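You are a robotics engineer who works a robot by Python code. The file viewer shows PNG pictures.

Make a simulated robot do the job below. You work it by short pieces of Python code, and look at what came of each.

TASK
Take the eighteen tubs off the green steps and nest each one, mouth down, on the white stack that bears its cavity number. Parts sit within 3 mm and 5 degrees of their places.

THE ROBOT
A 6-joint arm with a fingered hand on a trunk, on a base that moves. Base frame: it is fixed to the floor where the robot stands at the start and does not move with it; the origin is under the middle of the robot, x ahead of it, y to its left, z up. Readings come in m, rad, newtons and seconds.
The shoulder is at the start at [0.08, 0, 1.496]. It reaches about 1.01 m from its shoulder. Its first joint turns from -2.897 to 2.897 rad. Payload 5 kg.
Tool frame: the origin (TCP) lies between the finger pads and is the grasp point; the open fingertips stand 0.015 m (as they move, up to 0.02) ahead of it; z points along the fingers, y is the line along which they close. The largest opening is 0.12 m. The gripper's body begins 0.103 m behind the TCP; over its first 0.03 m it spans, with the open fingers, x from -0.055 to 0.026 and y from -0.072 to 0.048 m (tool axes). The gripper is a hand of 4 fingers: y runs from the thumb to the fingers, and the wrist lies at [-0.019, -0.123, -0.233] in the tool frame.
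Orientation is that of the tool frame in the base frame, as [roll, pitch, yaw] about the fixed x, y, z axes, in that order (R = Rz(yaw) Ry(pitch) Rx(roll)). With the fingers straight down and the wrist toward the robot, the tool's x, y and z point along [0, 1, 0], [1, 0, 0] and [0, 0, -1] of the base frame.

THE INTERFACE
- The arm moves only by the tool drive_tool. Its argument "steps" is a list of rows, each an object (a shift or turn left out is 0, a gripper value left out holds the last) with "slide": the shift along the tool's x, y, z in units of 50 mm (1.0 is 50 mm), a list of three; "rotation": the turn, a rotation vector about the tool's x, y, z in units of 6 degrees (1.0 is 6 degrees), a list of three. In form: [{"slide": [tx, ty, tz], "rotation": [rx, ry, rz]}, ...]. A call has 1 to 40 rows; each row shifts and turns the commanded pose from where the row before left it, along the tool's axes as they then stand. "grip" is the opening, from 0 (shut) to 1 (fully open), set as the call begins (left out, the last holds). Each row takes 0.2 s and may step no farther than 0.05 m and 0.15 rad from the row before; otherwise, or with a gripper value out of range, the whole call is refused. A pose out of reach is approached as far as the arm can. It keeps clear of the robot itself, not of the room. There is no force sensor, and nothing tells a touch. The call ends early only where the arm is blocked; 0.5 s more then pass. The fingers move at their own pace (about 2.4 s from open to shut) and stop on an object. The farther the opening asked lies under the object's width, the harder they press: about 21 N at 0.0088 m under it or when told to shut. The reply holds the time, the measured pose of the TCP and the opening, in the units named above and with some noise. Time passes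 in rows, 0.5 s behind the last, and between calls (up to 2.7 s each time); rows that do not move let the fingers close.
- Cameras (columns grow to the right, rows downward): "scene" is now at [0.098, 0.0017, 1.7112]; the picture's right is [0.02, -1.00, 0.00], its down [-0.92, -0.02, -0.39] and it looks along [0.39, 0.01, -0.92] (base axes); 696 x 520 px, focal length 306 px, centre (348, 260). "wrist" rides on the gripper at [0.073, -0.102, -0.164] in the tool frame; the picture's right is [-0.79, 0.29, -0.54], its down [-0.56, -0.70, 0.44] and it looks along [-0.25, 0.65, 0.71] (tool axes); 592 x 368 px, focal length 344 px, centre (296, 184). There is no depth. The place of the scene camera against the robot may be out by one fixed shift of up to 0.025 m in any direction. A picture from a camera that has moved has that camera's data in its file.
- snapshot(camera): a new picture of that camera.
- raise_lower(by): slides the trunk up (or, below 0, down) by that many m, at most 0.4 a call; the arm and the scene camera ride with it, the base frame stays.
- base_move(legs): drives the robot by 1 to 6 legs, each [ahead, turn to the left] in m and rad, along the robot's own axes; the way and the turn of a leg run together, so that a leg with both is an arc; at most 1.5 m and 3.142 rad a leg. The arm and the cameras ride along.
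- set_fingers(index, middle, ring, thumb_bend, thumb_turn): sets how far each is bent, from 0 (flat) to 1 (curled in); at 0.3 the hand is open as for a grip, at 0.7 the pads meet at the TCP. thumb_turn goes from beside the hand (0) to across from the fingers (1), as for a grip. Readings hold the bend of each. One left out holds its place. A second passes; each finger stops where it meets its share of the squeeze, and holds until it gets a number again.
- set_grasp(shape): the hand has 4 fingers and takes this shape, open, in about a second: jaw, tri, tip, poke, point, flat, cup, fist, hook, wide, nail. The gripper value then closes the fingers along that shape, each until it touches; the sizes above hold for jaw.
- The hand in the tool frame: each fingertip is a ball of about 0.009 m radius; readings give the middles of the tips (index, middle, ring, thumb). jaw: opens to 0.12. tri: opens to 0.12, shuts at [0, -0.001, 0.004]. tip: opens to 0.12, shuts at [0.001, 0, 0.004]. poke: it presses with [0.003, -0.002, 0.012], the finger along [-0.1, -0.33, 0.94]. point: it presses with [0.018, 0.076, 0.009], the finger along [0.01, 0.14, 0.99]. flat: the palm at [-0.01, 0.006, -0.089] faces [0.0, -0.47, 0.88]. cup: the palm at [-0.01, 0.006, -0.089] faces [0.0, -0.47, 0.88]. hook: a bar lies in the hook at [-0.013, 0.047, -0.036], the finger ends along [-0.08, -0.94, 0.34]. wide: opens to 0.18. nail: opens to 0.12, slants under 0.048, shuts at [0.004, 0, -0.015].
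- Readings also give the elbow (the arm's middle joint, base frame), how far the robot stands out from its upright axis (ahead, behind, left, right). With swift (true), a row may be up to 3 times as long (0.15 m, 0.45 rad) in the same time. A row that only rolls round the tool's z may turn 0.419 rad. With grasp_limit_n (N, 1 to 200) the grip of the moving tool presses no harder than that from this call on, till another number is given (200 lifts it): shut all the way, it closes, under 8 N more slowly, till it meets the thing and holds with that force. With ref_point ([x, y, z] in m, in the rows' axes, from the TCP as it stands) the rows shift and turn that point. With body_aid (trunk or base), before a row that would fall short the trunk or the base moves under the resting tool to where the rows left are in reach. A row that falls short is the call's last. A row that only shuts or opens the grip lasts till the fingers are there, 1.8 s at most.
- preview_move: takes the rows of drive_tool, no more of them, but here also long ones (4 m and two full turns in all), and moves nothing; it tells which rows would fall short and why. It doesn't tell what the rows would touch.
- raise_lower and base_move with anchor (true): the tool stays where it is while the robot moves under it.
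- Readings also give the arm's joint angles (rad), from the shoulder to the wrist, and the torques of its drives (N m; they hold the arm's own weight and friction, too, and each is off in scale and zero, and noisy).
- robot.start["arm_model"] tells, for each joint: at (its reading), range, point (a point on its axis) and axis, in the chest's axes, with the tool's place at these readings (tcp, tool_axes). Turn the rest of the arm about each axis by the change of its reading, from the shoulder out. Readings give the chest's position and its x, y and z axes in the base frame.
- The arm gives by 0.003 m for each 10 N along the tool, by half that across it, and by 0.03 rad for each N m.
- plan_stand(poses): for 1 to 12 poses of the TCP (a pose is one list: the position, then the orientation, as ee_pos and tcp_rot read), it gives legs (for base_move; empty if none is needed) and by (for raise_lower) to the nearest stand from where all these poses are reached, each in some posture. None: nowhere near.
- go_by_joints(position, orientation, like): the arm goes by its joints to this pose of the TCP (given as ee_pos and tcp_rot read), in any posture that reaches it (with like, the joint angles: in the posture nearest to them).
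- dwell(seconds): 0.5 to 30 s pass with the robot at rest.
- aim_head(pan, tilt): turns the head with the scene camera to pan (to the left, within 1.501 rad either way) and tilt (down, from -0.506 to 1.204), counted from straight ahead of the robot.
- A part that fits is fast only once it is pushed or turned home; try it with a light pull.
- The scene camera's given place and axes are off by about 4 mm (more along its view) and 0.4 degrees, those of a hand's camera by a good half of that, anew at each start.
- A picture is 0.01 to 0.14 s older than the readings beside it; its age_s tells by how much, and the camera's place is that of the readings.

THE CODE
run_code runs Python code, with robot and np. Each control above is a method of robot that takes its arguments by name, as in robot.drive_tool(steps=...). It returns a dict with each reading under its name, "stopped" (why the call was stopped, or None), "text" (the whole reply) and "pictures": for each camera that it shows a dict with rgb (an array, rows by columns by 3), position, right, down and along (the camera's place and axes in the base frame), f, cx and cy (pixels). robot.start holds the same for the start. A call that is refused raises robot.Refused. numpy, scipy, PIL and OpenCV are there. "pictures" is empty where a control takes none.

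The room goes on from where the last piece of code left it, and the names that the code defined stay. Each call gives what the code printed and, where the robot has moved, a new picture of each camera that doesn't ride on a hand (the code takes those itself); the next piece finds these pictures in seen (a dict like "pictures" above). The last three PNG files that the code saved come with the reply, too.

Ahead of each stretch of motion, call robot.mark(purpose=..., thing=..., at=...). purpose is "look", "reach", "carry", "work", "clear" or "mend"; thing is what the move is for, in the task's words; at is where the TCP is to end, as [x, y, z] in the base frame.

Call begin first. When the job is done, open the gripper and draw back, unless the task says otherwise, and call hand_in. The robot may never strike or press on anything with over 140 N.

Request:
begin()

```text
The code runs in /workdir/runs/start0.
time_s: 0.0
ee_pos: [0.5451, 0.465, 1.1548]
tcp_rot: [3.141, -0.001, 1.57]
grip_width: 0.1198
shape: jaw
bend: [0.3, 0.3, 0.3, 0.3, 0.97]
fingertips: [[0.0081, 0.068, 0.0042], [-0.0145, 0.0684, 0.0052], [-0.0361, 0.0695, 0.0], [-0.0006, -0.0688, 0.0019]]
joint angles: [-0.916, 0.651, 0.0, 1.632, -0.515, -1.817, 0.668]
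joint torques: [-1.01, 25.58, -1.12, 9.57, -0.64, 1.11, 0.0]
elbow: [0.2489, 0.221, 1.1964]
trunk travel left (down, up): [-0.775, 0.065]
robot x, y, heading: [0.001, -0.0017, -0.0]
stands out: [0.636, 0.296, 0.555, 0.338]
chest position: [0.0008, -0.0, 1.4958]
chest axes: [[1.0, 0.0, -0.0001], [0.0, 1.0, -0.0002], [0.0001, 0.0002, 1.0]]
head pan, tilt: [0.021, 1.175]
at 0 s; pictures: scene
```

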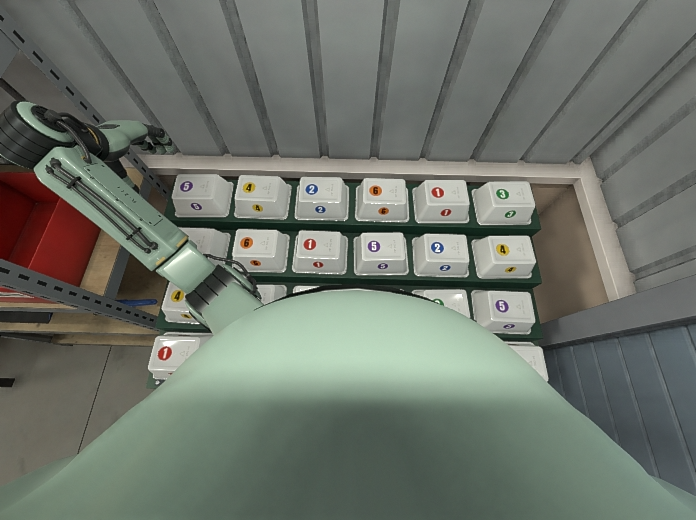

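```python
import numpy as np, json
from PIL import Image
s=robot.start
for k,v in s.items():
    if k=='pictures':
        for c,p in v.items():
            print(c,{a:b for a,b in p.items() if a!='rgb'})
    else: print(k,v)
print([m for m in dir(robot) if not m.startswith('_')])
def sv(p,name,sc=2):
    im=Image.fromarray(p['rgb']); im=im.resize((im.width*sc,im.height*sc),Image.LANCZOS); im.save(name)
w=robot.snapshot(camera='wrist')['pictures']['wrist']
sv(w,'w.png')
print({a:b for a,b in w.items() if a!='rgb'})
sv(s['pictures']['scene'],'s.png',3)
```

```text
stopped None
text time_s: 0.0
ee_pos: [0.5451, 0.465, 1.1548]
tcp_rot: [3.141, -0.001, 1.57]
grip_width: 0.1198
shape: jaw
bend: [0.3, 0.3, 0.3, 0.3, 0.97]
fingertips: [[0.0081, 0.068, 0.0042], [-0.0145, 0.0684, 0.0052], [-0.0361, 0.0695, 0.0], [-0.0006, -0.0688, 0.0019]]
joint angles: [-0.916, 0.651, 0.0, 1.632, -0.515, -1.817, 0.668]
joint torques: [-1.01, 25.58, -1.12, 9.57, -0.64, 1.11, 0.0]
elbow: [0.2489, 0.221, 1.1964]
trunk travel left (down, up): [-0.775, 0.065]
robot x, y, heading: [0.001, -0.0017, -0.0]
stands out: [0.636, 0.296, 0.555, 0.338]
chest position: [0.0008, -0.0, 1.4958]
chest axes: [[1.0, 0.0, -0.0001], [0.0, 1.0, -0.0002], [0.0001, 0.0002, 1.0]]
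head pan, tilt: [0.021, 1.175]
time_s 0.0
ee_pos [0.5451, 0.465, 1.1548]
tcp_rot [3.141, -0.001, 1.57]
grip_width 0.1198
shape jaw
bend [0.3, 0.3, 0.3, 0.3, 0.97]
fingertips [[0.0081, 0.068, 0.0042], [-0.0145, 0.0684, 0.0052], [-0.0361, 0.0695, 0.0], [-0.0006, -0.0688, 0.0019]]
joint angles [-0.916, 0.651, 0.0, 1.632, -0.515, -1.817, 0.668]
joint torques [-1.01, 25.58, -1.12, 9.57, -0.64, 1.11, 0.0]
elbow [0.2489, 0.221, 1.1964]
trunk travel left (down, up) [-0.775, 0.065]
robot x, y, heading [0.001, -0.0017, -0.0]
stands out [0.636, 0.296, 0.555, 0.338]
chest position [0.0008, -0.0, 1.4958]
chest axes [[1.0, 0.0, -0.0001], [0.0, 1.0, -0.0002], [0.0001, 0.0002, 1.0]]
head pan, tilt [0.021, 1.175]
scene {'position': array([9.8000e-02, 1.7000e-03, 1.7112e+00]), 'right': array([ 2.030e-02, -9.998e-01,  2.000e-04]), 'down': array([-0.9225, -0.0188, -0.3856]), 'along': array([ 0.3855,  0.0077, -0.9227]), 'f': 305.8, 'cx': 348.0, 'cy': 260.0, 'age_s': 0.041}
wrist {'position': array([0.4426, 0.5376, 1.3184]), 'right': array([ 0.2894, -0.789 ,  0.5418]), 'down': array([-0.7   , -0.5606, -0.4425]), 'along': array([ 0.6529, -0.2512, -0.7146]), 'f': 343.7, 'cx': 296.0, 'cy': 184.0, 'age_s': 0.031}
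arm_model {'at': [-0.917, 0.65066, 0.0, 1.63171, -0.5147, -1.81759, 0.66881], 'range': [[-2.86234, 2.86234], [-1.15192, 2.16421], [0.0, 0.0], [0.03491, 2.56563], [-2.86234, 2.86234], [-2.00713, 2.00713], [-3.00197, 3.00197]], 'point': [[0.0799, -0.0003, 0.1051], [0.0799, -0.0002, 0.0001], [0.1249, 0.0585, -0.0971], [0.2486, 0.22, -0.3004], [0.3141, 0.3054, -0.2586], [0.4205, 0.4443, -0.1077], [0.4627, 0.4444, -0.1636]], 'axis': [[0.0001, 0.0002, -1.0], [0.7938, -0.6082, 0.0], [0.0, 0.0, 0.0], [0.7938, -0.6082, 0.0], [0.4606, 0.6011, 0.6531], [0.4954, -0.7846, 0.3727], [0.6017, 0.0005, -0.7987]], 'slides': [False, False, False, False, False, False, False], 'tcp': [0.5434, 0.4639, -0.3407], 'tool_axes': [[-0.0001, 1.0, 0.0005], [1.0, 0.0001, -0.0002], [-0.0002, 0.0005, -1.0]]}
['Refused', 'start']
{'position': array([0.4426, 0.5376, 1.3184]), 'right': array([ 0.2894, -0.789 ,  0.5418]), 'down': array([-0.7   , -0.5606, -0.4425]), 'along': array([ 0.6529, -0.2512, -0.7146]), 'f': 343.7, 'cx': 296.0, 'cy': 184.0, 'age_s': 0.031}
at 0 s; pictures: w.png
```

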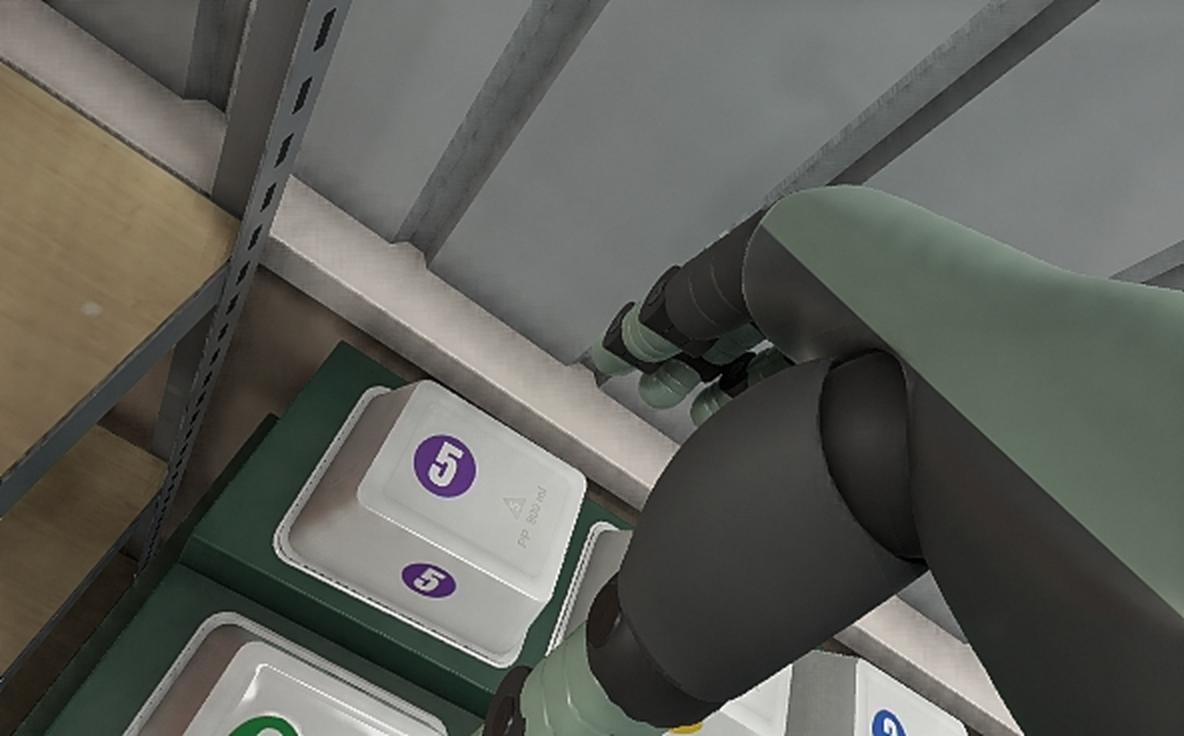

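View /workdir/runs/start0/s.png

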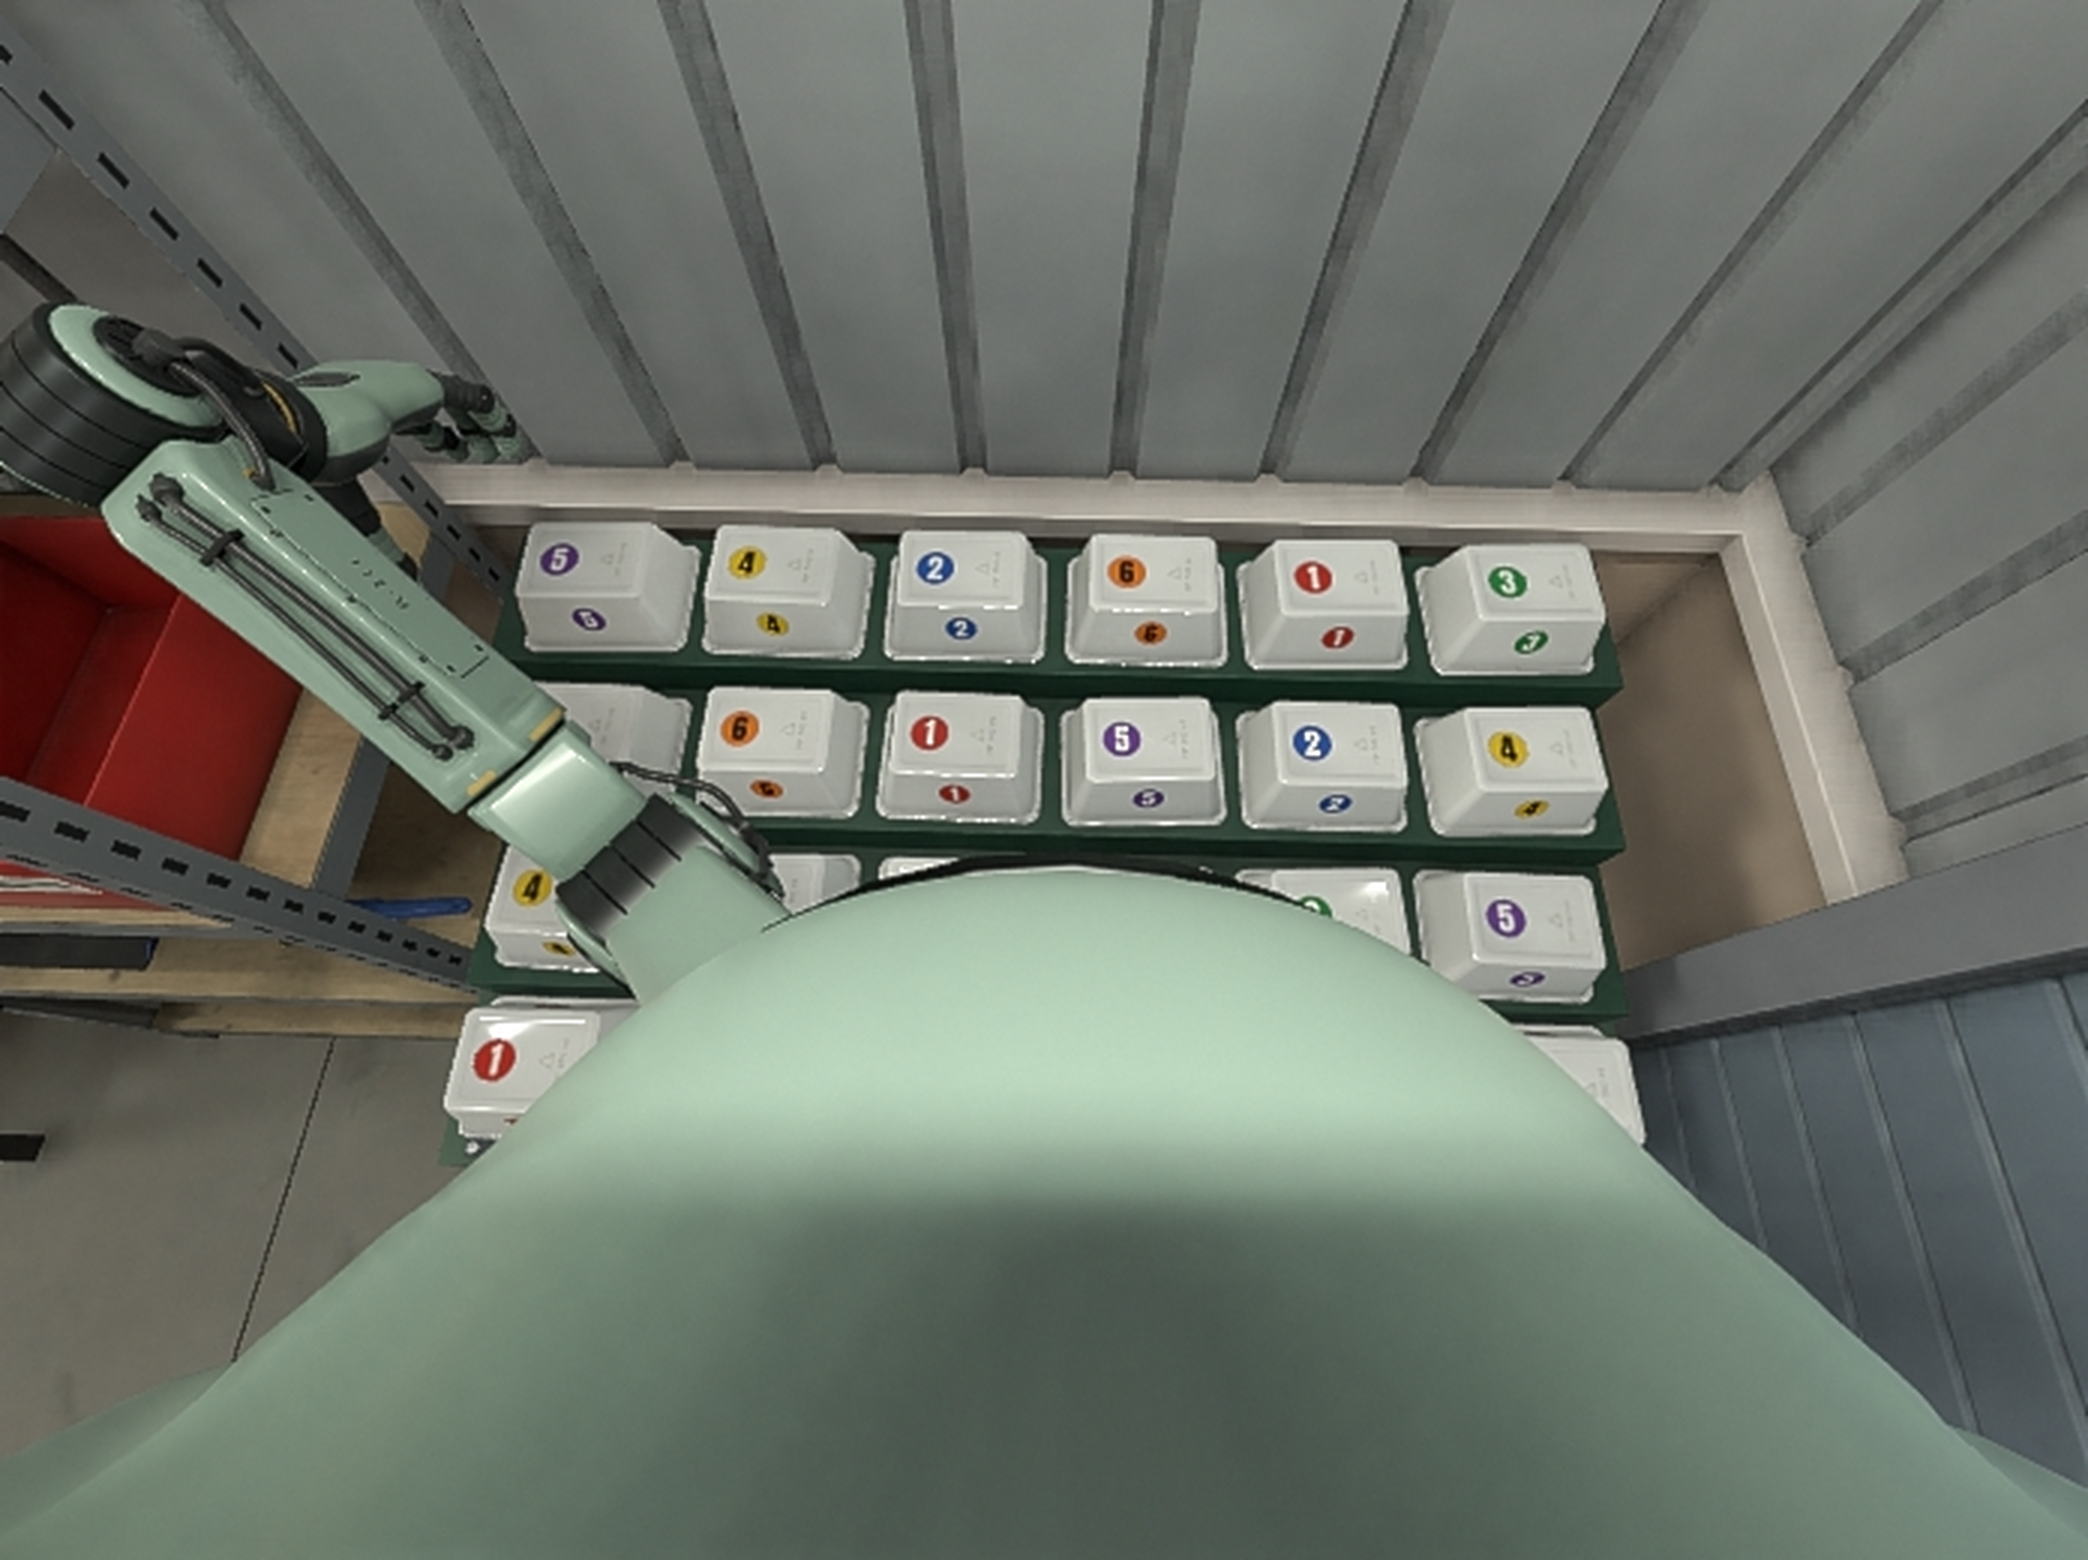

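```python
import cv2
from scipy.spatial.transform import Rotation as Rot
np.set_printoptions(precision=4,suppress=True,linewidth=160)
S0=robot.start['pictures']['scene']; W0=w
def ray(p,u,v):
    d=np.array(p['along'])+np.array(p['right'])*(u-p['cx'])/p['f']+np.array(p['down'])*(v-p['cy'])/p['f']
    return np.array(p['position']),d/np.linalg.norm(d)
def tri(obs):
    A=np.zeros((3,3));b=np.zeros(3)
    for p,u,v in obs:
        o,d=ray(p,u,v);M=np.eye(3)-np.outer(d,d);A+=M;b+=M@o
    X=np.linalg.solve(A,b)
    return X,[np.linalg.norm(np.cross(X-ray(p,u,v)[0],ray(p,u,v)[1])) for p,u,v in obs]
def onz(p,u,v,z):
    o,d=ray(p,u,v);return o+d*(z-o[2])/d[2]
def proj(p,X):
    X=np.asarray(X)-np.array(p['position']);z=X@np.array(p['along'])
    return np.stack([p['cx']+p['f']*(X@np.array(p['right']))/z,p['cy']+p['f']*(X@np.array(p['down']))/z],-1)
def crop(p,box,sc,name):
    im=Image.fromarray(p['rgb']).crop(box);im=im.resize((im.width*sc,im.height*sc),Image.LANCZOS);im.save(name)
print(tri([(S0,560/3,559/3),(W0,445/2,465/2)]))
print(tri([(S0,589/3,619/3),(W0,429/2,580/2)]))
print(tri([(S0,936/3,567/3),(W0,889/2,728/2)]))
crop(W0,(100,150,340,368),5,'a.png')
crop(S0,(140,160,360,300),6,'b.png')
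crop(S0,(340,160,560,390),6,'c.png')
```

```text
(array([0.6262, 0.4771, 0.9807]), [np.float64(0.002257039820758131), np.float64(0.0022570398207583243)])
(array([0.5768, 0.4504, 0.954 ]), [np.float64(0.0027174565498640792), np.float64(0.002717456549864058)])
(array([0.6333, 0.1163, 0.9755]), [np.float64(0.006420131501139134), np.float64(0.006420131501139159)])
at 0 s; pictures: a.png, b.png, c.png
```

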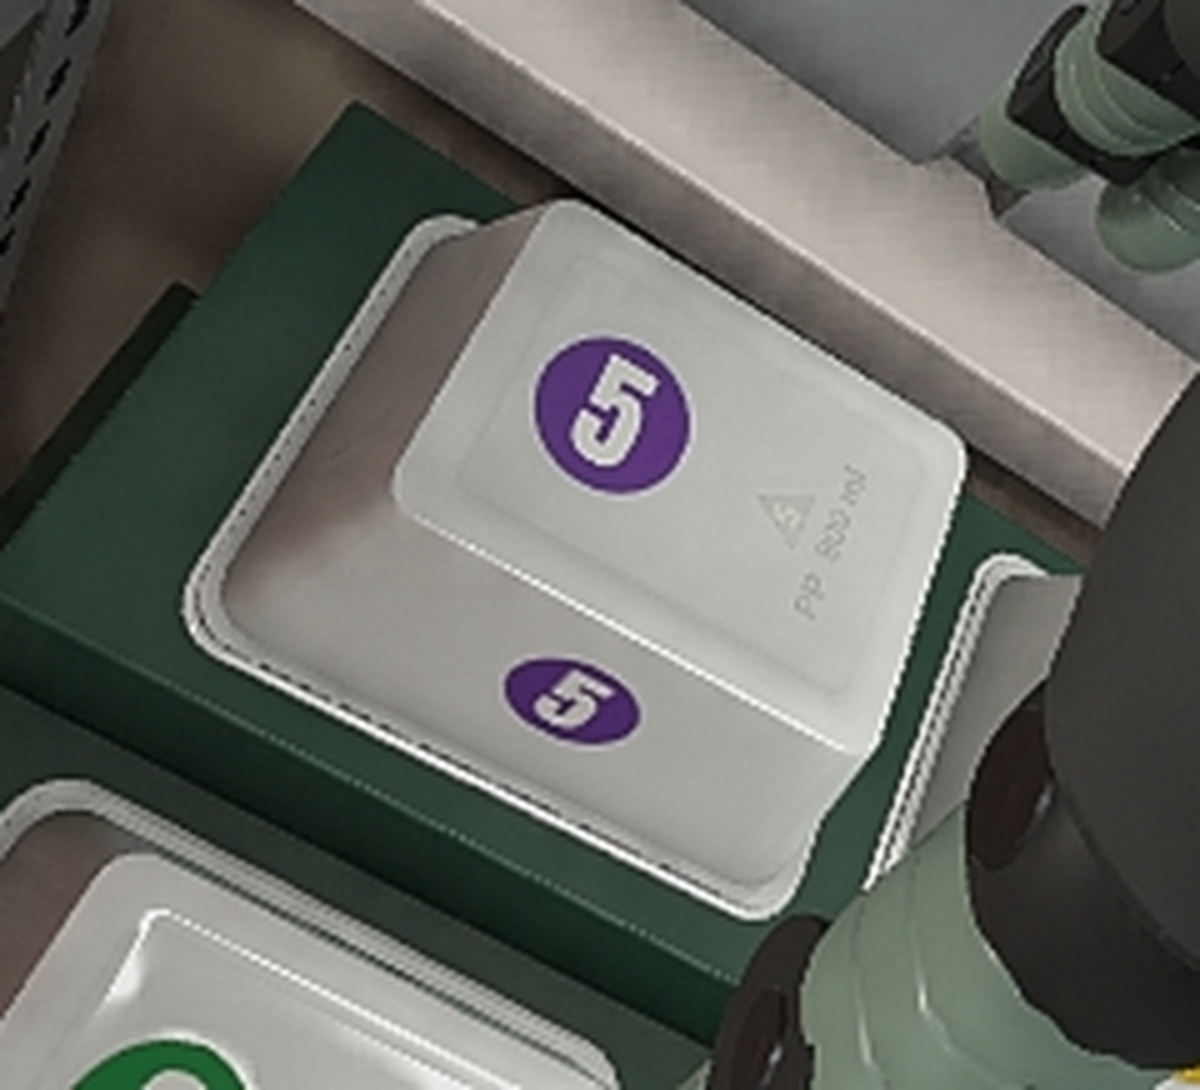

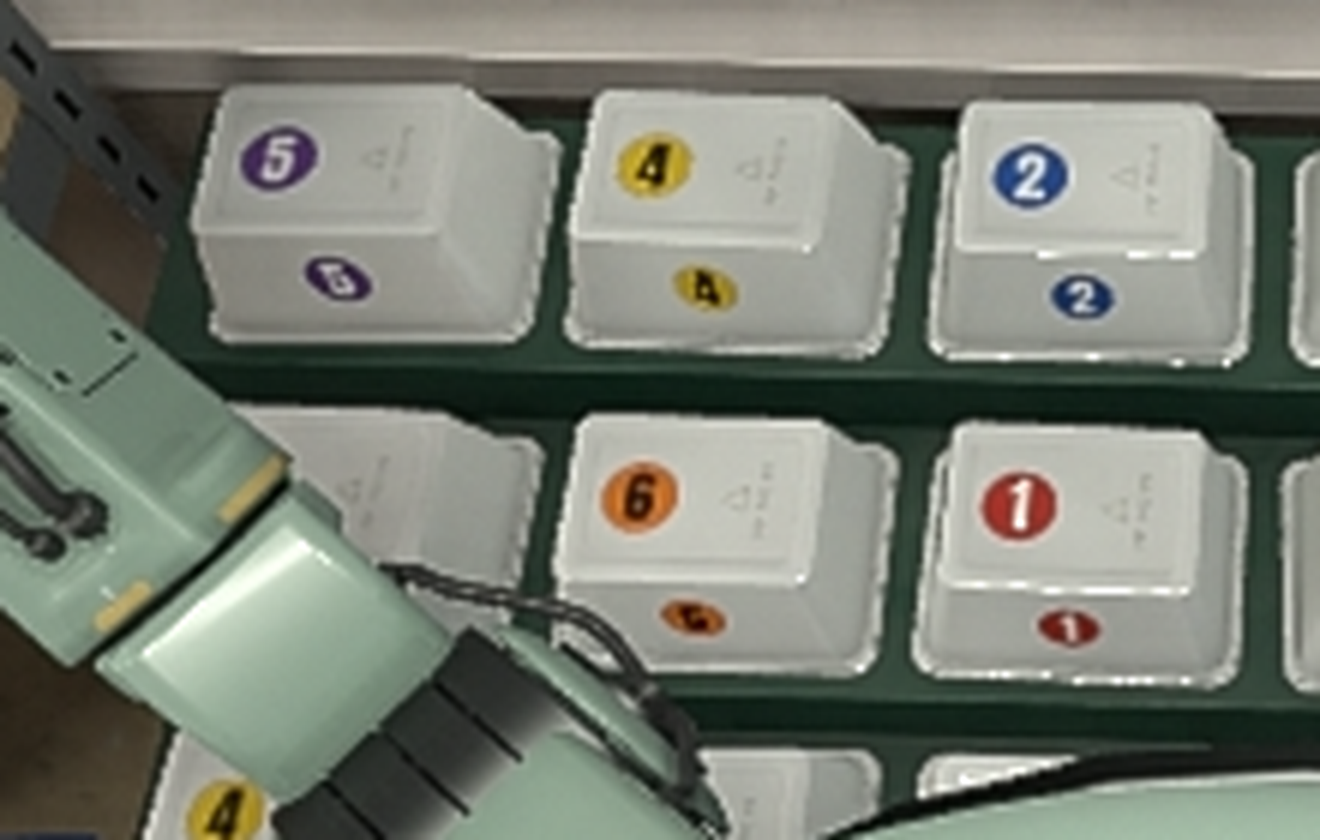

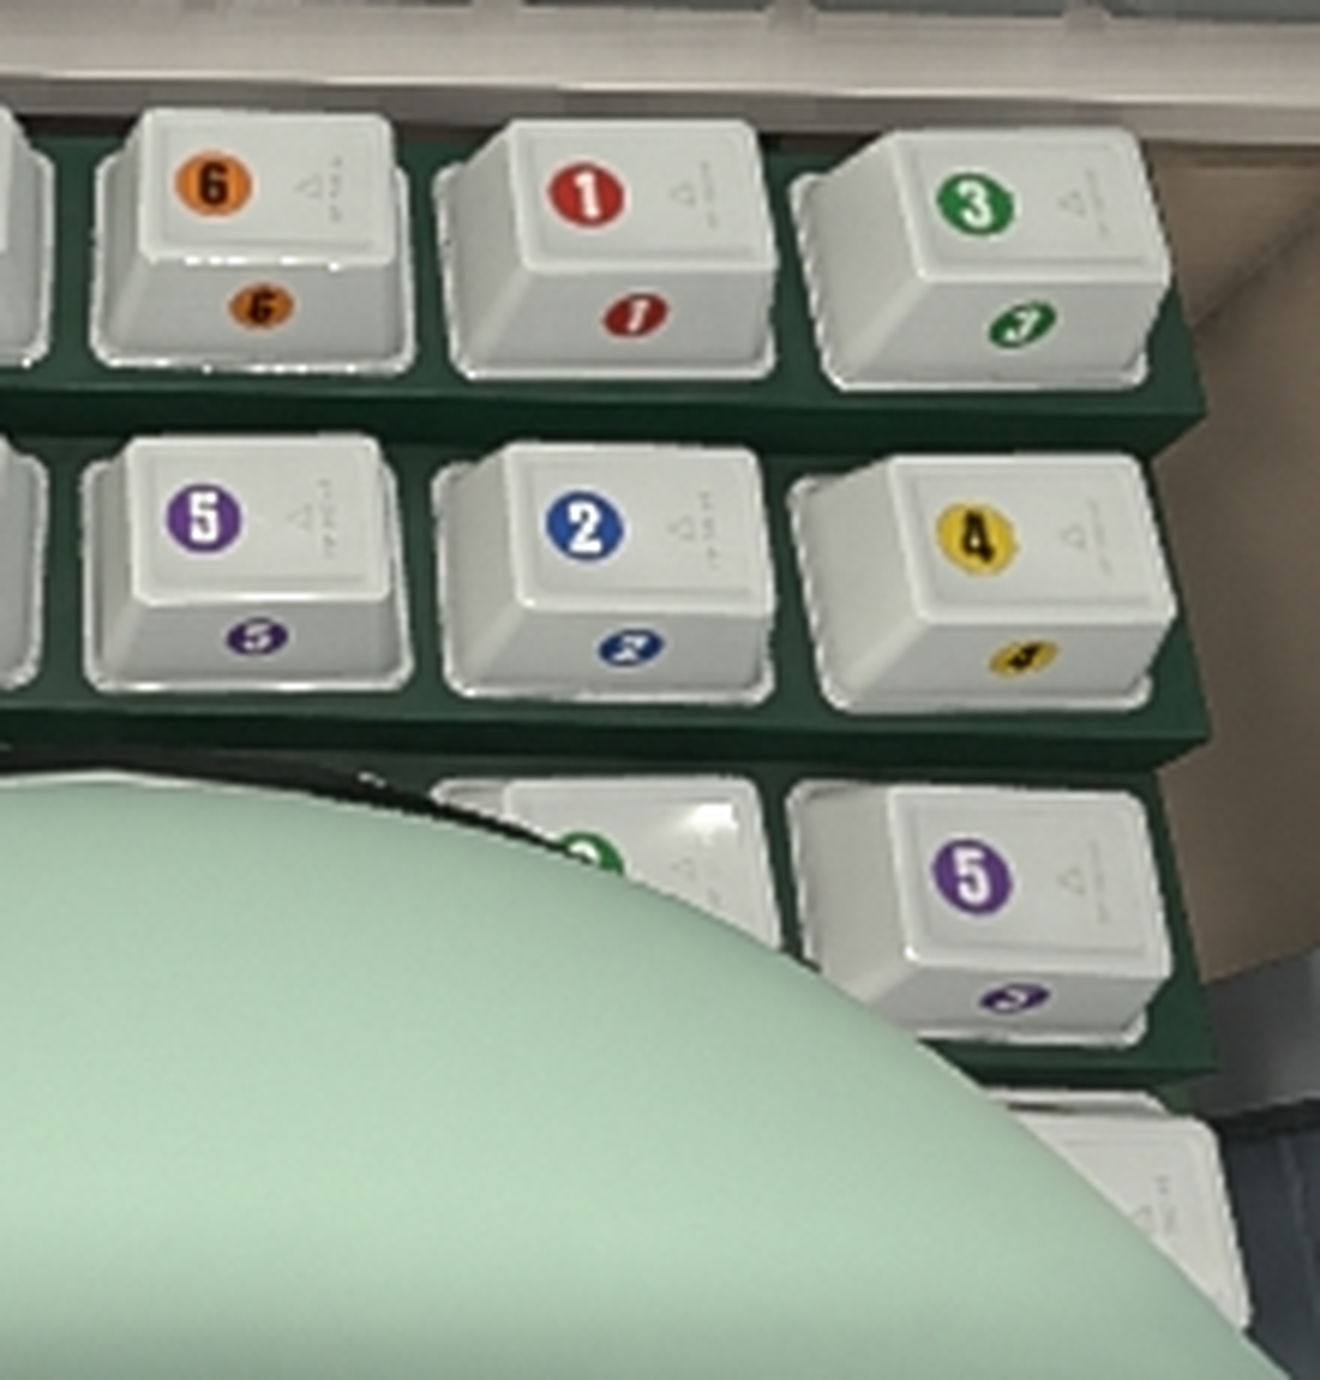

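```python
z=0.98
for n,(u,v) in dict(fl=(555,195),fr=(975,435),nr=(860,760),nl=(385,500)).items():
    print('top',n,onz(W0,100+u/5,150+v/5,z))
for z in (0.90,0.91,0.92):
  for n,(u,v) in dict(fl=(435,200),nr=(780,935),nl=(165,630)).items():
    print('rim',z,n,onz(W0,100+u/5,150+v/5,z))
# label spacing gives the depth of each row
for nm,a,b in [('far',(560,559),(1507,582)),('mid',(739,728),(1508,748)),('near',(533,888),(1505,917))]:
    for z in (0.98,0.95,0.92,0.89,0.86):
        A=onz(S0,a[0]/3,a[1]/3,z);B=onz(S0,b[0]/3,b[1]/3,z)
        print(nm,z,A,B,(A[1]-B[1])/(4 if nm=='mid' else 5))
for z in (0.98,0.95,0.92,0.89,0.86): print('stack1',z,onz(S0,494/3,1059/3,z))
AM=robot.start['arm_model']
Q0=np.array(AM['at']);PT=np.array(AM['point']);AX=np.array(AM['axis']);RNG=np.array(AM['range'])
T0=np.eye(4);T0[:3,:3]=np.array(AM['tool_axes']).T;T0[:3,3]=AM['tcp']
def fk_all(q):
    T=np.eye(4);pts=[]
    for i in range(7):
        pts.append(T[:3,:3]@PT[i]+T[:3,3])
        if i==2: continue
        a=AX[i]/np.linalg.norm(AX[i]);R=Rot.from_rotvec(a*(q[i]-Q0[i])).as_matrix()
        M=np.eye(4);M[:3,:3]=R;M[:3,3]=PT[i]-R@PT[i];T=T@M
    return T@T0,np.array(pts)
print(fk_all(Q0))
print(fk_all(np.zeros(7)))
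```

```text
top fl [0.6686 0.5122 0.98  ]
top fr [0.6773 0.3929 0.98  ]
top nr [0.5894 0.3922 0.98  ]
top nl [0.586  0.5082 0.98  ]
rim 0.9 fl [0.6994 0.5326 0.9   ]
rim 0.9 nr [0.5747 0.3621 0.9   ]
rim 0.9 nl [0.5686 0.5272 0.9   ]
rim 0.91 fl [0.6933 0.5327 0.91  ]
rim 0.91 nr [0.5715 0.3662 0.91  ]
rim 0.91 nl [0.5656 0.5275 0.91  ]
rim 0.92 fl [0.6872 0.5328 0.92  ]
rim 0.92 nr [0.5683 0.3704 0.92  ]
rim 0.92 nl [0.5626 0.5277 0.92  ]
far 0.98 [0.624  0.4772 0.98  ] [ 0.6162 -0.4276  0.98  ] 0.180964092415346
far 0.95 [0.6456 0.4967 0.95  ] [ 0.6374 -0.4452  0.95  ] 0.18838876797943294
far 0.92 [0.6672 0.5162 0.92  ] [ 0.6587 -0.4628  0.92  ] 0.19581344354351987
far 0.89 [0.6887 0.5357 0.89  ] [ 0.68   -0.4805  0.89  ] 0.20323811910760683
far 0.86 [0.7103 0.5552 0.86  ] [ 0.7012 -0.4981  0.86  ] 0.21066279467169383
mid 0.98 [0.4478 0.2786 0.98  ] [ 0.4422 -0.3983  0.98  ] 0.16921829487814713
mid 0.95 [0.4622 0.29   0.95  ] [ 0.4563 -0.4147  0.95  ] 0.17616105861767722
mid 0.92 [0.4765 0.3013 0.92  ] [ 0.4704 -0.4311  0.92  ] 0.18310382235720735
mid 0.89 [0.4909 0.3127 0.89  ] [ 0.4845 -0.4475  0.89  ] 0.19004658609673744
mid 0.86 [0.5053 0.324  0.86  ] [ 0.4987 -0.4639  0.86  ] 0.19698934983626754
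near 0.98 [0.2986 0.4264 0.98  ] [ 0.2904 -0.3694  0.98  ] 0.15917122252172838
near 0.95 [0.3068 0.4438 0.95  ] [ 0.2983 -0.3847  0.95  ] 0.16570177049171175
near 0.92 [0.315  0.4613 0.92  ] [ 0.3062 -0.3999  0.92  ] 0.17223231846169512
near 0.89 [0.3233 0.4787 0.89  ] [ 0.3141 -0.4151  0.89  ] 0.17876286643167852
near 0.86 [0.3315 0.4961 0.86  ] [ 0.322  -0.4303  0.86  ] 0.1852934144016619
stack1 0.98 [0.1632 0.4245 0.98  ]
stack1 0.95 [0.1659 0.4418 0.95  ]
stack1 0.92 [0.1686 0.4592 0.92  ]
stack1 0.89 [0.1713 0.4765 0.89  ]
stack1 0.86 [0.1739 0.4939 0.86  ]
(array([[-0.0001,  1.    , -0.0002,  0.5434],
       [ 1.    ,  0.0001,  0.0005,  0.4639],
       [ 0.0005, -0.0002, -1.    , -0.3407],
       [ 0.    ,  0.    ,  0.    ,  1.    ]]), array([[ 0.0799, -0.0003,  0.1051],
       [ 0.0799, -0.0002,  0.0001],
       [ 0.1249,  0.0585, -0.0971],
       [ 0.2486,  0.22  , -0.3004],
       [ 0.3141,  0.3054, -0.2586],
       [ 0.4205,  0.4443, -0.1077],
       [ 0.4627,  0.4444, -0.1636]]))
(array([[ 0.0001,  0.7986, -0.6018,  0.038 ],
       [ 1.    , -0.0001,  0.0001,  0.0193],
       [ 0.    , -0.6018, -0.7986, -1.0069],
       [ 0.    ,  0.    ,  0.    ,  1.    ]]), array([[ 0.0799, -0.0003,  0.1051],
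       [ 0.08  , -0.0002,  0.0001],
       [ 0.0799, -0.0002, -0.122 ],
       [ 0.1186, -0.0001, -0.407 ],
       [ 0.08  , -0.0002, -0.5158],
       [ 0.08  , -0.0001, -0.7469],
       [ 0.0801, -0.0001, -0.8169]]))
at 0 s; pictures: none, as the robot has not moved
```

```python
from scipy.optimize import least_squares
RD=np.array([[0,1,0],[1,0,0],[0,0,-1.]]).T
def rpy(R): return Rot.from_matrix(R).as_euler('xyz').tolist()
ys=[0.452-0.181*i for i in range(6)]
o=rpy(RD)
for nm,P in [('stacks',[[0.17,y,z] for y in ys for z in (0.87,1.0)]),
             ('far',[[0.63,y,z] for y in ys for z in (0.95,1.03)]),
             ('all',[[0.17,y,z] for y in (ys[0],ys[2],ys[3],ys[5]) for z in (0.87,1.0)]+[[0.63,y,z] for y in (ys[0],ys[5]) for z in (0.95,1.03)])]:
    r=robot.plan_stand(poses=[p+o for p in P]);print(nm,r['text'])
FREE=[0,1,3,4,5,6]
def ik(pos,R,chest,q0=None,yaw=0):
    Rb=Rot.from_euler('z',yaw).as_matrix()
    p=Rb.T@(np.array(pos)-chest);R=Rb.T@R
    q0=Q0.copy() if q0 is None else np.array(q0,float)
    def f(x):
        q=np.zeros(7);q[FREE]=x;T,_=fk_all(q)
        return np.r_[T[:3,3]-p,0.3*Rot.from_matrix(T[:3,:3]@R.T).as_rotvec()]
    r=least_squares(f,q0[FREE],method='lm');q=np.zeros(7);q[FREE]=r.x
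    return q,np.linalg.norm(r.fun)
for ch in ([0,0,1.496],[-0.1,0,1.496],[-0.1,0,1.4]):
    print('chest',ch)
    for x,z in ((0.63,0.96),(0.475,0.91),(0.32,0.86),(0.17,0.88),(0.17,1.0)):
        q=None
        for y in ys:
            q,e=ik([x,y,z],RD,np.array(ch),q);_,pts=fk_all(q)
            print(x,round(y,2),z,q.round(2),round(e,4),'elbow',(pts[3]+ch).round(2),'LIM' if ((q<RNG[:,0]-1e-9)|(q>RNG[:,1]+1e-9)).any() else '')
```

```text
8 1.12] 
0.63 0.09 0.96 [-0.16  0.16  0.    1.8  -0.1  -1.32  0.16] 0.0 elbow [0.18 0.02 1.1 ] 
0.63 -0.09 0.96 [ 0.25  0.18  0.    1.77  0.16 -1.32 -0.24] 0.0 elbow [ 0.19 -0.03  1.1 ] 
0.63 -0.27 0.96 [ 0.6   0.36  0.    1.51  0.36 -1.33 -0.59] 0.0 elbow [ 0.23 -0.1   1.13] 
0.63 -0.45 0.96 [ 0.84  0.71  0.    0.91  0.5  -1.2  -0.92] 0.0 elbow [ 0.28 -0.22  1.21] 
0.475 0.45 0.91 [-1.01  0.33  0.    1.41 -0.54 -1.39  1.01] 0.0 elbow [0.17 0.14 1.12] 
0.475 0.27 0.91 [-0.75 -0.01  0.    1.86 -0.43 -1.36  0.73] 0.0 elbow [0.1  0.02 1.09] 
0.475 0.09 0.91 [-0.25 -0.23  0.    2.07 -0.16 -1.21  0.26] 0.0 elbow [ 0.02 -0.01  1.09] 
0.475 -0.09 0.91 [ 0.38 -0.2   0.    2.04  0.24 -1.24 -0.39] 0.0 elbow [0.04 0.02 1.09] 
0.475 -0.27 0.91 [ 0.82  0.05  0.    1.78  0.46 -1.38 -0.8 ] 0.0 elbow [ 0.12 -0.04  1.09] 
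0.475 -0.45 0.91 [ 1.05  0.42  0.    1.27  0.56 -1.37 -1.07] 0.0 elbow [ 0.18 -0.18  1.14] 
0.32 0.45 0.86 [-1.31  0.17  0.    1.49 -0.62 -1.49  1.31] 0.0 elbow [0.11 0.1  1.1 ] 
0.32 0.27 0.86 [-1.14 -0.25  0.    1.94 -0.59 -1.41  1.15] 0.0 elbow [ 0.05 -0.06  1.09] 
0.32 0.09 0.86 [-0.54 -0.61  0.    2.16 -0.38 -1.01  0.66] 0.0 elbow [-0.09 -0.1   1.14] 
0.32 -0.09 0.86 [ 0.75 -0.55  0.    2.13  0.47 -1.12 -0.86] 0.0 elbow [-0.05  0.12  1.13] 
0.32 -0.27 0.86 [ 1.19 -0.16  0.    1.86  0.6  -1.45 -1.19] 0.0 elbow [0.07 0.03 1.09] 
0.32 -0.45 0.86 [ 1.33  0.27  0.    1.36  0.63 -1.47 -1.34] 0.0 elbow [ 0.11 -0.14  1.11] 
0.17 0.45 0.88 [-1.65  0.13  0.    1.6  -0.65 -1.74  1.54] 0.0 elbow [0.07 0.09 1.1 ] 
0.17 0.27 0.88 [-1.7  -0.31  0.    2.04 -0.66 -1.78  1.58] 0.0 elbow [ 0.09 -0.09  1.1 ] 
0.17 0.09 0.88 [-2.   -0.78  0.    2.27 -0.59 -1.76  1.97] 0.0 elbow [ 0.19 -0.23  1.18] 
0.17 -0.09 0.88 [-1.28 -1.26  0.    2.24 -0.79 -0.94  1.75] 0.0 elbow [-0.03 -0.36  1.33] LIM
0.17 -0.27 0.88 [-1.46 -1.52  0.    1.96 -1.13 -0.72  2.44] 0.0 elbow [ 0.03 -0.4   1.44] LIM
0.17 -0.45 0.88 [-1.5  -1.55  0.    1.46 -1.75 -0.66  3.28] 0.0 elbow [ 0.05 -0.41  1.45] LIM
0.17 0.45 1.0 [-1.65  0.2   0.    1.87 -0.72 -2.01  1.31] 0.0 elbow [0.07 0.12 1.1 ] 
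0.17 0.27 1.0 [-1.7  -0.24  0.    2.35 -0.75 -2.07  1.32] 0.0 elbow [ 0.09 -0.06  1.09] LIM
0.17 0.09 1.0 [-2.   -0.78  0.    2.62 -0.66 -2.04  1.76] 0.0 elbow [ 0.19 -0.24  1.18] LIM
0.17 -0.09 1.0 [-1.28 -1.48  0.    2.58 -0.74 -1.03  1.65] 0.0 elbow [-0.03 -0.39  1.42] LIM
0.17 -0.27 1.0 [-1.46 -1.81  0.    2.26 -1.13 -0.72  2.44] 0.0 elbow [ 0.03 -0.4   1.56] LIM
0.17 -0.45 1.0 [-1.5  -1.84  0.    1.75 -1.76 -0.66  3.3 ] 0.0 elbow [ 0.05 -0.4   1.57] LIM
chest [-0.1, 0, 1.496]
0.63 0.45 0.96 [-0.69  0.96  0.    0.43 -0.5  -0.92  0.9 ] 0.0 elbow [0.25 0.22 1.29] 
0.63 0.27 0.96 [-0.45  0.54  0.    1.22 -0.28 -1.18  0.48] 0.0 elbow [0.2  0.1  1.17] 
0.63 0.09 0.96 [-0.13  0.4   0.    1.45 -0.09 -1.21  0.14] 0.0 elbow [0.17 0.03 1.14] 
0.63 -0.09 0.96 [ 0.21  0.42  0.    1.42  0.13 -1.21 -0.21] 0.0 elbow [ 0.18 -0.04  1.14] 
0.63 -0.27 0.96 [ 0.5   0.6   0.    1.12  0.32 -1.16 -0.55] 0.0 elbow [ 0.21 -0.13  1.18] 
0.63 -0.45 0.96 [ 0.73  1.07  0.    0.21  0.56 -0.82 -1.02] 0.0155 elbow [ 0.26 -0.25  1.33] 
0.475 0.45 0.91 [-0.86  0.5   0.    1.14 -0.51 -1.23  0.93] 0.0 elbow [0.13 0.17 1.16] 
0.475 0.27 0.91 [-0.59  0.18  0.    1.63 -0.36 -1.27  0.61] 0.0 elbow [0.07 0.06 1.1 ] 
0.475 0.09 0.91 [-0.19  0.01  0.    1.84 -0.12 -1.21  0.19] 0.0 elbow [0.02 0.01 1.09] 
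0.475 -0.09 0.91 [ 0.29  0.03  0.    1.81  0.18 -1.22 -0.3 ] 0.0 elbow [ 0.03 -0.01  1.09] 
0.475 -0.27 0.91 [ 0.66  0.23  0.    1.55  0.4  -1.27 -0.68] 0.0 elbow [ 0.08 -0.08  1.11] 
0.475 -0.45 0.91 [ 0.9   0.6   0.    0.97  0.53 -1.19 -1.01] 0.0 elbow [ 0.14 -0.21  1.18] 
0.32 0.45 0.86 [-1.11  0.26  0.    1.36 -0.58 -1.34  1.16] 0.0 elbow [0.04 0.13 1.11] 
0.32 0.27 0.86 [-0.86 -0.12  0.    1.82 -0.5  -1.28  0.9 ] 0.0 elbow [-0.03 -0.01  1.09] 
0.32 0.09 0.86 [-0.31 -0.38  0.    2.03 -0.22 -1.04  0.37] 0.0 elbow [-0.13 -0.04  1.1 ] 
0.32 -0.09 0.86 [ 0.47 -0.34  0.    2.    0.31 -1.09 -0.53] 0.0 elbow [-0.11  0.04  1.1 ] 
0.32 -0.27 0.86 [ 0.93 -0.04  0.    1.74  0.52 -1.31 -0.97] 0.0 elbow [-0.01 -0.02  1.09] 
0.32 -0.45 0.86 [ 1.14  0.36  0.    1.22  0.6  -1.32 -1.21] 0.0 elbow [ 0.05 -0.16  1.13] 
0.17 0.45 0.88 [-1.42  0.14  0.    1.58 -0.64 -1.6   1.35] 0.0 elbow [-0.01  0.09  1.1 ] 
0.17 0.27 0.88 [-1.31 -0.29  0.    2.03 -0.62 -1.55  1.26] 0.0 elbow [-0.04 -0.08  1.1 ] 
0.17 0.09 0.88 [-0.81 -0.72  0.    2.25 -0.51 -1.11  0.94] 0.0 elbow [-0.19 -0.17  1.17] 
0.17 -0.09 0.88 [ 1.02 -0.64  0.    2.23  0.57 -1.27 -1.11] 0.0 elbow [-0.13  0.18  1.15] 
0.17 -0.27 0.88 [ 1.34 -0.2   0.    1.95  0.63 -1.58 -1.28] 0.0 elbow [-0.03  0.04  1.09] 
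0.17 -0.45 0.88 [ 1.43  0.24  0.    1.45  0.64 -1.58 -1.39] 0.0 elbow [-0.   -0.13  1.11] 
0.17 0.45 1.0 [-1.42  0.2   0.    1.86 -0.67 -1.87  1.15] 0.0 elbow [-0.    0.12  1.11] 
0.17 0.27 1.0 [-1.31 -0.22  0.    2.33 -0.65 -1.86  1.04] 0.0 elbow [-0.03 -0.05  1.09] 
0.17 0.09 1.0 [-0.81 -0.71  0.    2.6  -0.46 -1.43  0.77] 0.0 elbow [-0.18 -0.17  1.16] LIM
0.17 -0.09 1.0 [ 1.02 -0.61  0.    2.57  0.54 -1.58 -0.91] 0.0 elbow [-0.12  0.17  1.14] LIM
0.17 -0.27 1.0 [ 1.34 -0.12  0.    2.25  0.66 -1.88 -1.06] 0.0 elbow [-0.02  0.01  1.09] 
0.17 -0.45 1.0 [ 1.43  0.29  0.    1.73  0.67 -1.85 -1.18] 0.0 elbow [ 0.   -0.15  1.12] 
chest [-0.1, 0, 1.4]
0.63 0.45 0.96 [-0.69  0.89  0.    0.85 -0.42 -1.24  0.72] 0.0 elbow [0.24 0.22 1.17] 
0.63 0.27 0.96 [-0.45  0.59  0.    1.41 -0.27 -1.42  0.41] 0.0 elbow [0.21 0.11 1.08] 
0.63 0.09 0.96 [-0.13  0.47  0.    1.63 -0.08 -1.46  0.12] 0.0 elbow [0.2  0.03 1.05] 
0.63 -0.09 0.96 [ 0.21  0.49  0.    1.6   0.12 -1.45 -0.18] 0.0 elbow [ 0.2  -0.05  1.06] 
0.63 -0.27 0.96 [ 0.5   0.64  0.    1.33  0.3  -1.4  -0.47] 0.0 elbow [ 0.22 -0.13  1.1 ] 
0.63 -0.45 0.96 [ 0.73  1.02  0.    0.59  0.46 -1.14 -0.82] 0.0 elbow [ 0.25 -0.24  1.22] 
0.475 0.45 0.91 [-0.86  0.52  0.    1.38 -0.48 -1.46  0.8 ] 0.0 elbow [0.13 0.18 1.07] 
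0.475 0.27 0.91 [-0.59  0.24  0.    1.84 -0.34 -1.52  0.51] 0.0 elbow [0.09 0.07 1.01] 
0.475 0.09 0.91 [-0.19  0.08  0.    2.05 -0.11 -1.49  0.16] 0.0 elbow [0.05 0.01 1.  ] 
0.475 -0.09 0.91 [ 0.29  0.1   0.    2.02  0.17 -1.5  -0.25] 0.0 elbow [ 0.05 -0.02  1.  ] 
0.475 -0.27 0.91 [ 0.66  0.29  0.    1.76  0.38 -1.52 -0.58] 0.0 elbow [ 0.1  -0.09  1.02] 
0.475 -0.45 0.91 [ 0.9   0.61  0.    1.24  0.5  -1.43 -0.87] 0.0 elbow [ 0.14 -0.21  1.09] 
0.32 0.45 0.86 [-1.11  0.28  0.    1.62 -0.57 -1.57  1.01] 0.0 elbow [0.05 0.13 1.02] 
0.32 0.27 0.86 [-0.86 -0.08  0.    2.07 -0.47 -1.53  0.77] 0.0 elbow [-0.02  0.    0.99] 
0.32 0.09 0.86 [-0.32 -0.35  0.    2.29 -0.19 -1.33  0.3 ] 0.0 elbow [-0.12 -0.03  1.  ] 
0.32 -0.09 0.86 [ 0.47 -0.31  0.    2.26  0.28 -1.37 -0.44] 0.0 elbow [-0.1   0.04  1.  ] 
0.32 -0.27 0.86 [ 0.93 -0.01  0.    1.99  0.5  -1.56 -0.83] 0.0 elbow [ 0.   -0.03  0.99] 
0.32 -0.45 0.86 [ 1.14  0.37  0.    1.49  0.58 -1.55 -1.06] 0.0 elbow [ 0.06 -0.17  1.03] 
0.17 0.45 0.88 [-1.42  0.18  0.    1.81 -0.66 -1.82  1.19] 0.0 elbow [-0.    0.11  1.01] 
0.17 0.27 0.88 [-1.31 -0.24  0.    2.28 -0.64 -1.79  1.09] 0.0 elbow [-0.04 -0.06  1.  ] 
0.17 0.09 0.88 [-0.81 -0.73  0.    2.54 -0.46 -1.36  0.81] 0.0 elbow [-0.19 -0.18  1.07] 
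0.17 -0.09 0.88 [ 1.02 -0.62  0.    2.5   0.54 -1.51 -0.95] 0.0 elbow [-0.13  0.18  1.05] 
0.17 -0.27 0.88 [ 1.34 -0.15  0.    2.19  0.65 -1.82 -1.11] 0.0 elbow [-0.02  0.02  0.99] 
0.17 -0.45 0.88 [ 1.43  0.28  0.    1.69  0.66 -1.8  -1.22] 0.0 elbow [ 0.   -0.15  1.02] 
0.17 0.45 1.0 [-1.42  0.32  0.    2.01 -0.75 -2.08  0.96] 0.0 elbow [0.01 0.16 1.03] LIM
0.17 0.27 1.0 [-1.31 -0.05  0.    2.52 -0.75 -2.13  0.79] 0.0 elbow [-0.02  0.02  0.99] LIM
0.17 0.09 1.0 [-0.81 -0.55  0.    2.86 -0.47 -1.8   0.58] 0.0 elbow [-0.14 -0.13  1.03] LIM
0.17 -0.09 1.0 [ 1.02 -0.43  0.    2.81  0.58 -1.94 -0.68] 0.0 elbow [-0.09  0.11  1.01] LIM
0.17 -0.27 1.0 [ 1.34  0.04  0.    2.42  0.76 -2.13 -0.82] 0.0 elbow [-0.01 -0.05  0.99] LIM
0.17 -0.45 1.0 [ 1.43  0.4   0.    1.88  0.73 -2.05 -1.  ] 0.0 elbow [ 0.01 -0.19  1.04] LIM
at 0 s; pictures: scene
```

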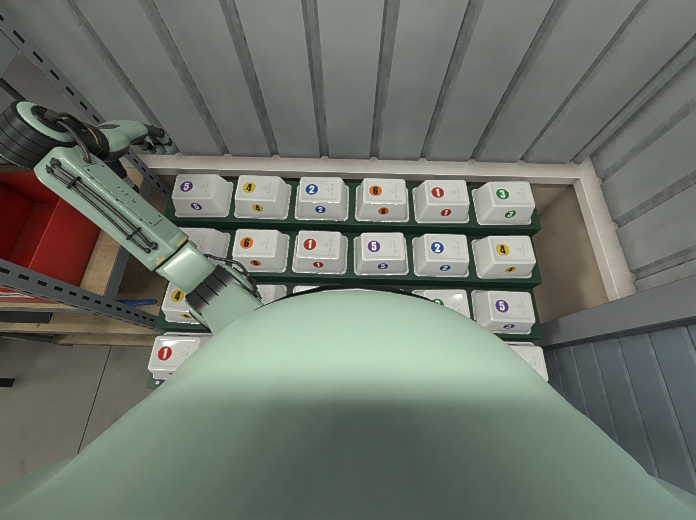

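```python
for nm,P in [('stacks',[[0.17,y,z] for y in ys for z in (0.87,1.0)]),
             ('stackslow',[[0.17,y,z] for y in ys for z in (0.87,0.96)]),
             ('far',[[0.63,y,z] for y in ys for z in (0.95,1.03)]),
             ('all',[[0.17,y,z] for y in (ys[0],ys[2],ys[3],ys[5]) for z in (0.87,1.0)]+[[0.63,y,z] for y in (ys[0],ys[5]) for z in (0.95,1.03)])]:
    r=robot.plan_stand(poses=[p+o for p in P]);print(nm,r['text'])
def rows_between(p0,R0,p1,R1,n):
    rv=Rot.from_matrix(R0.T@R1).as_rotvec()/n;rows=[];R=R0.copy();d=(np.array(p1)-np.array(p0))/n
    for i in range(n):
        rows.append({'slide':(R.T@d/0.05).tolist(),'rotation':(rv/np.radians(6)).tolist()});R=R@Rot.from_rotvec(rv).as_matrix()
    return rows
p0=np.array(robot.start['ee_pos'])
for y in ys:
    rows=rows_between(p0,RD,[0.45,y,1.0],RD,8)+rows_between([0.45,y,1.0],RD,[0.17,y,0.98],RD,14)+rows_between([0.17,y,0.98],RD,[0.17,y,0.88],RD,3)
    print(y,robot.preview_move(steps=rows)['text'])
```

```text
stacks legs: [[-0.3, 0.0]]
by: -0.1
stackslow legs: []
by: 0.0
far legs: [[0.075, 0.0]]
by: -0.1
all legs: None
by: None
0.452 every row is in reach
fingertips at the last pose, as now bent (base frame): [[0.236, 0.459, 0.876], [0.237, 0.437, 0.875], [0.237, 0.415, 0.88], [0.099, 0.451, 0.878]]
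0.271 every row is in reach
fingertips at the last pose, as now bent (base frame): [[0.236, 0.279, 0.876], [0.237, 0.257, 0.875], [0.237, 0.235, 0.88], [0.099, 0.271, 0.878]]
0.09000000000000002 would fall short: row 10, 11, 12, 13, 14, 15, 16, 17, 18, 19, 20, 21, 22, 23, 24, 25 (row 10: the arm would meet the robot's body; short by 0.021 m and 0.0 rad; another posture of the arm reaches the last pose; with body_aid the robot looks for a place from which the rows are in reach)
fingertips at the last pose, as now bent (base frame): [[0.236, 0.097, 0.876], [0.237, 0.075, 0.875], [0.237, 0.053, 0.88], [0.099, 0.089, 0.878]]
-0.09099999999999991 would fall short: row 10, 11, 12, 13, 14, 15, 16, 17, 18, 19, 20, 21, 22, 23, 24, 25 (row 10: the arm would meet the robot's body; short by 0.004 m and 0.0 rad; another posture of the arm reaches the last pose; with body_aid the robot looks for a place from which the rows are in reach)
fingertips at the last pose, as now bent (base frame): [[0.236, -0.084, 0.876], [0.237, -0.106, 0.875], [0.237, -0.128, 0.88], [0.099, -0.092, 0.878]]
-0.27199999999999996 would fall short: row 22 (row 22: joint 5 at its end (1 is at the shoulder); short by 0.005 m and 0.0 rad; another posture of the arm reaches the last pose; with body_aid the robot looks for a place from which the rows are in reach)
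fingertips at the last pose, as now bent (base frame): [[0.236, -0.265, 0.876], [0.237, -0.287, 0.875], [0.237, -0.309, 0.88], [0.099, -0.273, 0.878]]
-0.453 every row is in reach
fingertips at the last pose, as now bent (base frame): [[0.236, -0.446, 0.876], [0.237, -0.468, 0.875], [0.237, -0.49, 0.88], [0.099, -0.454, 0.878]]
at 0 s; pictures: scene
```

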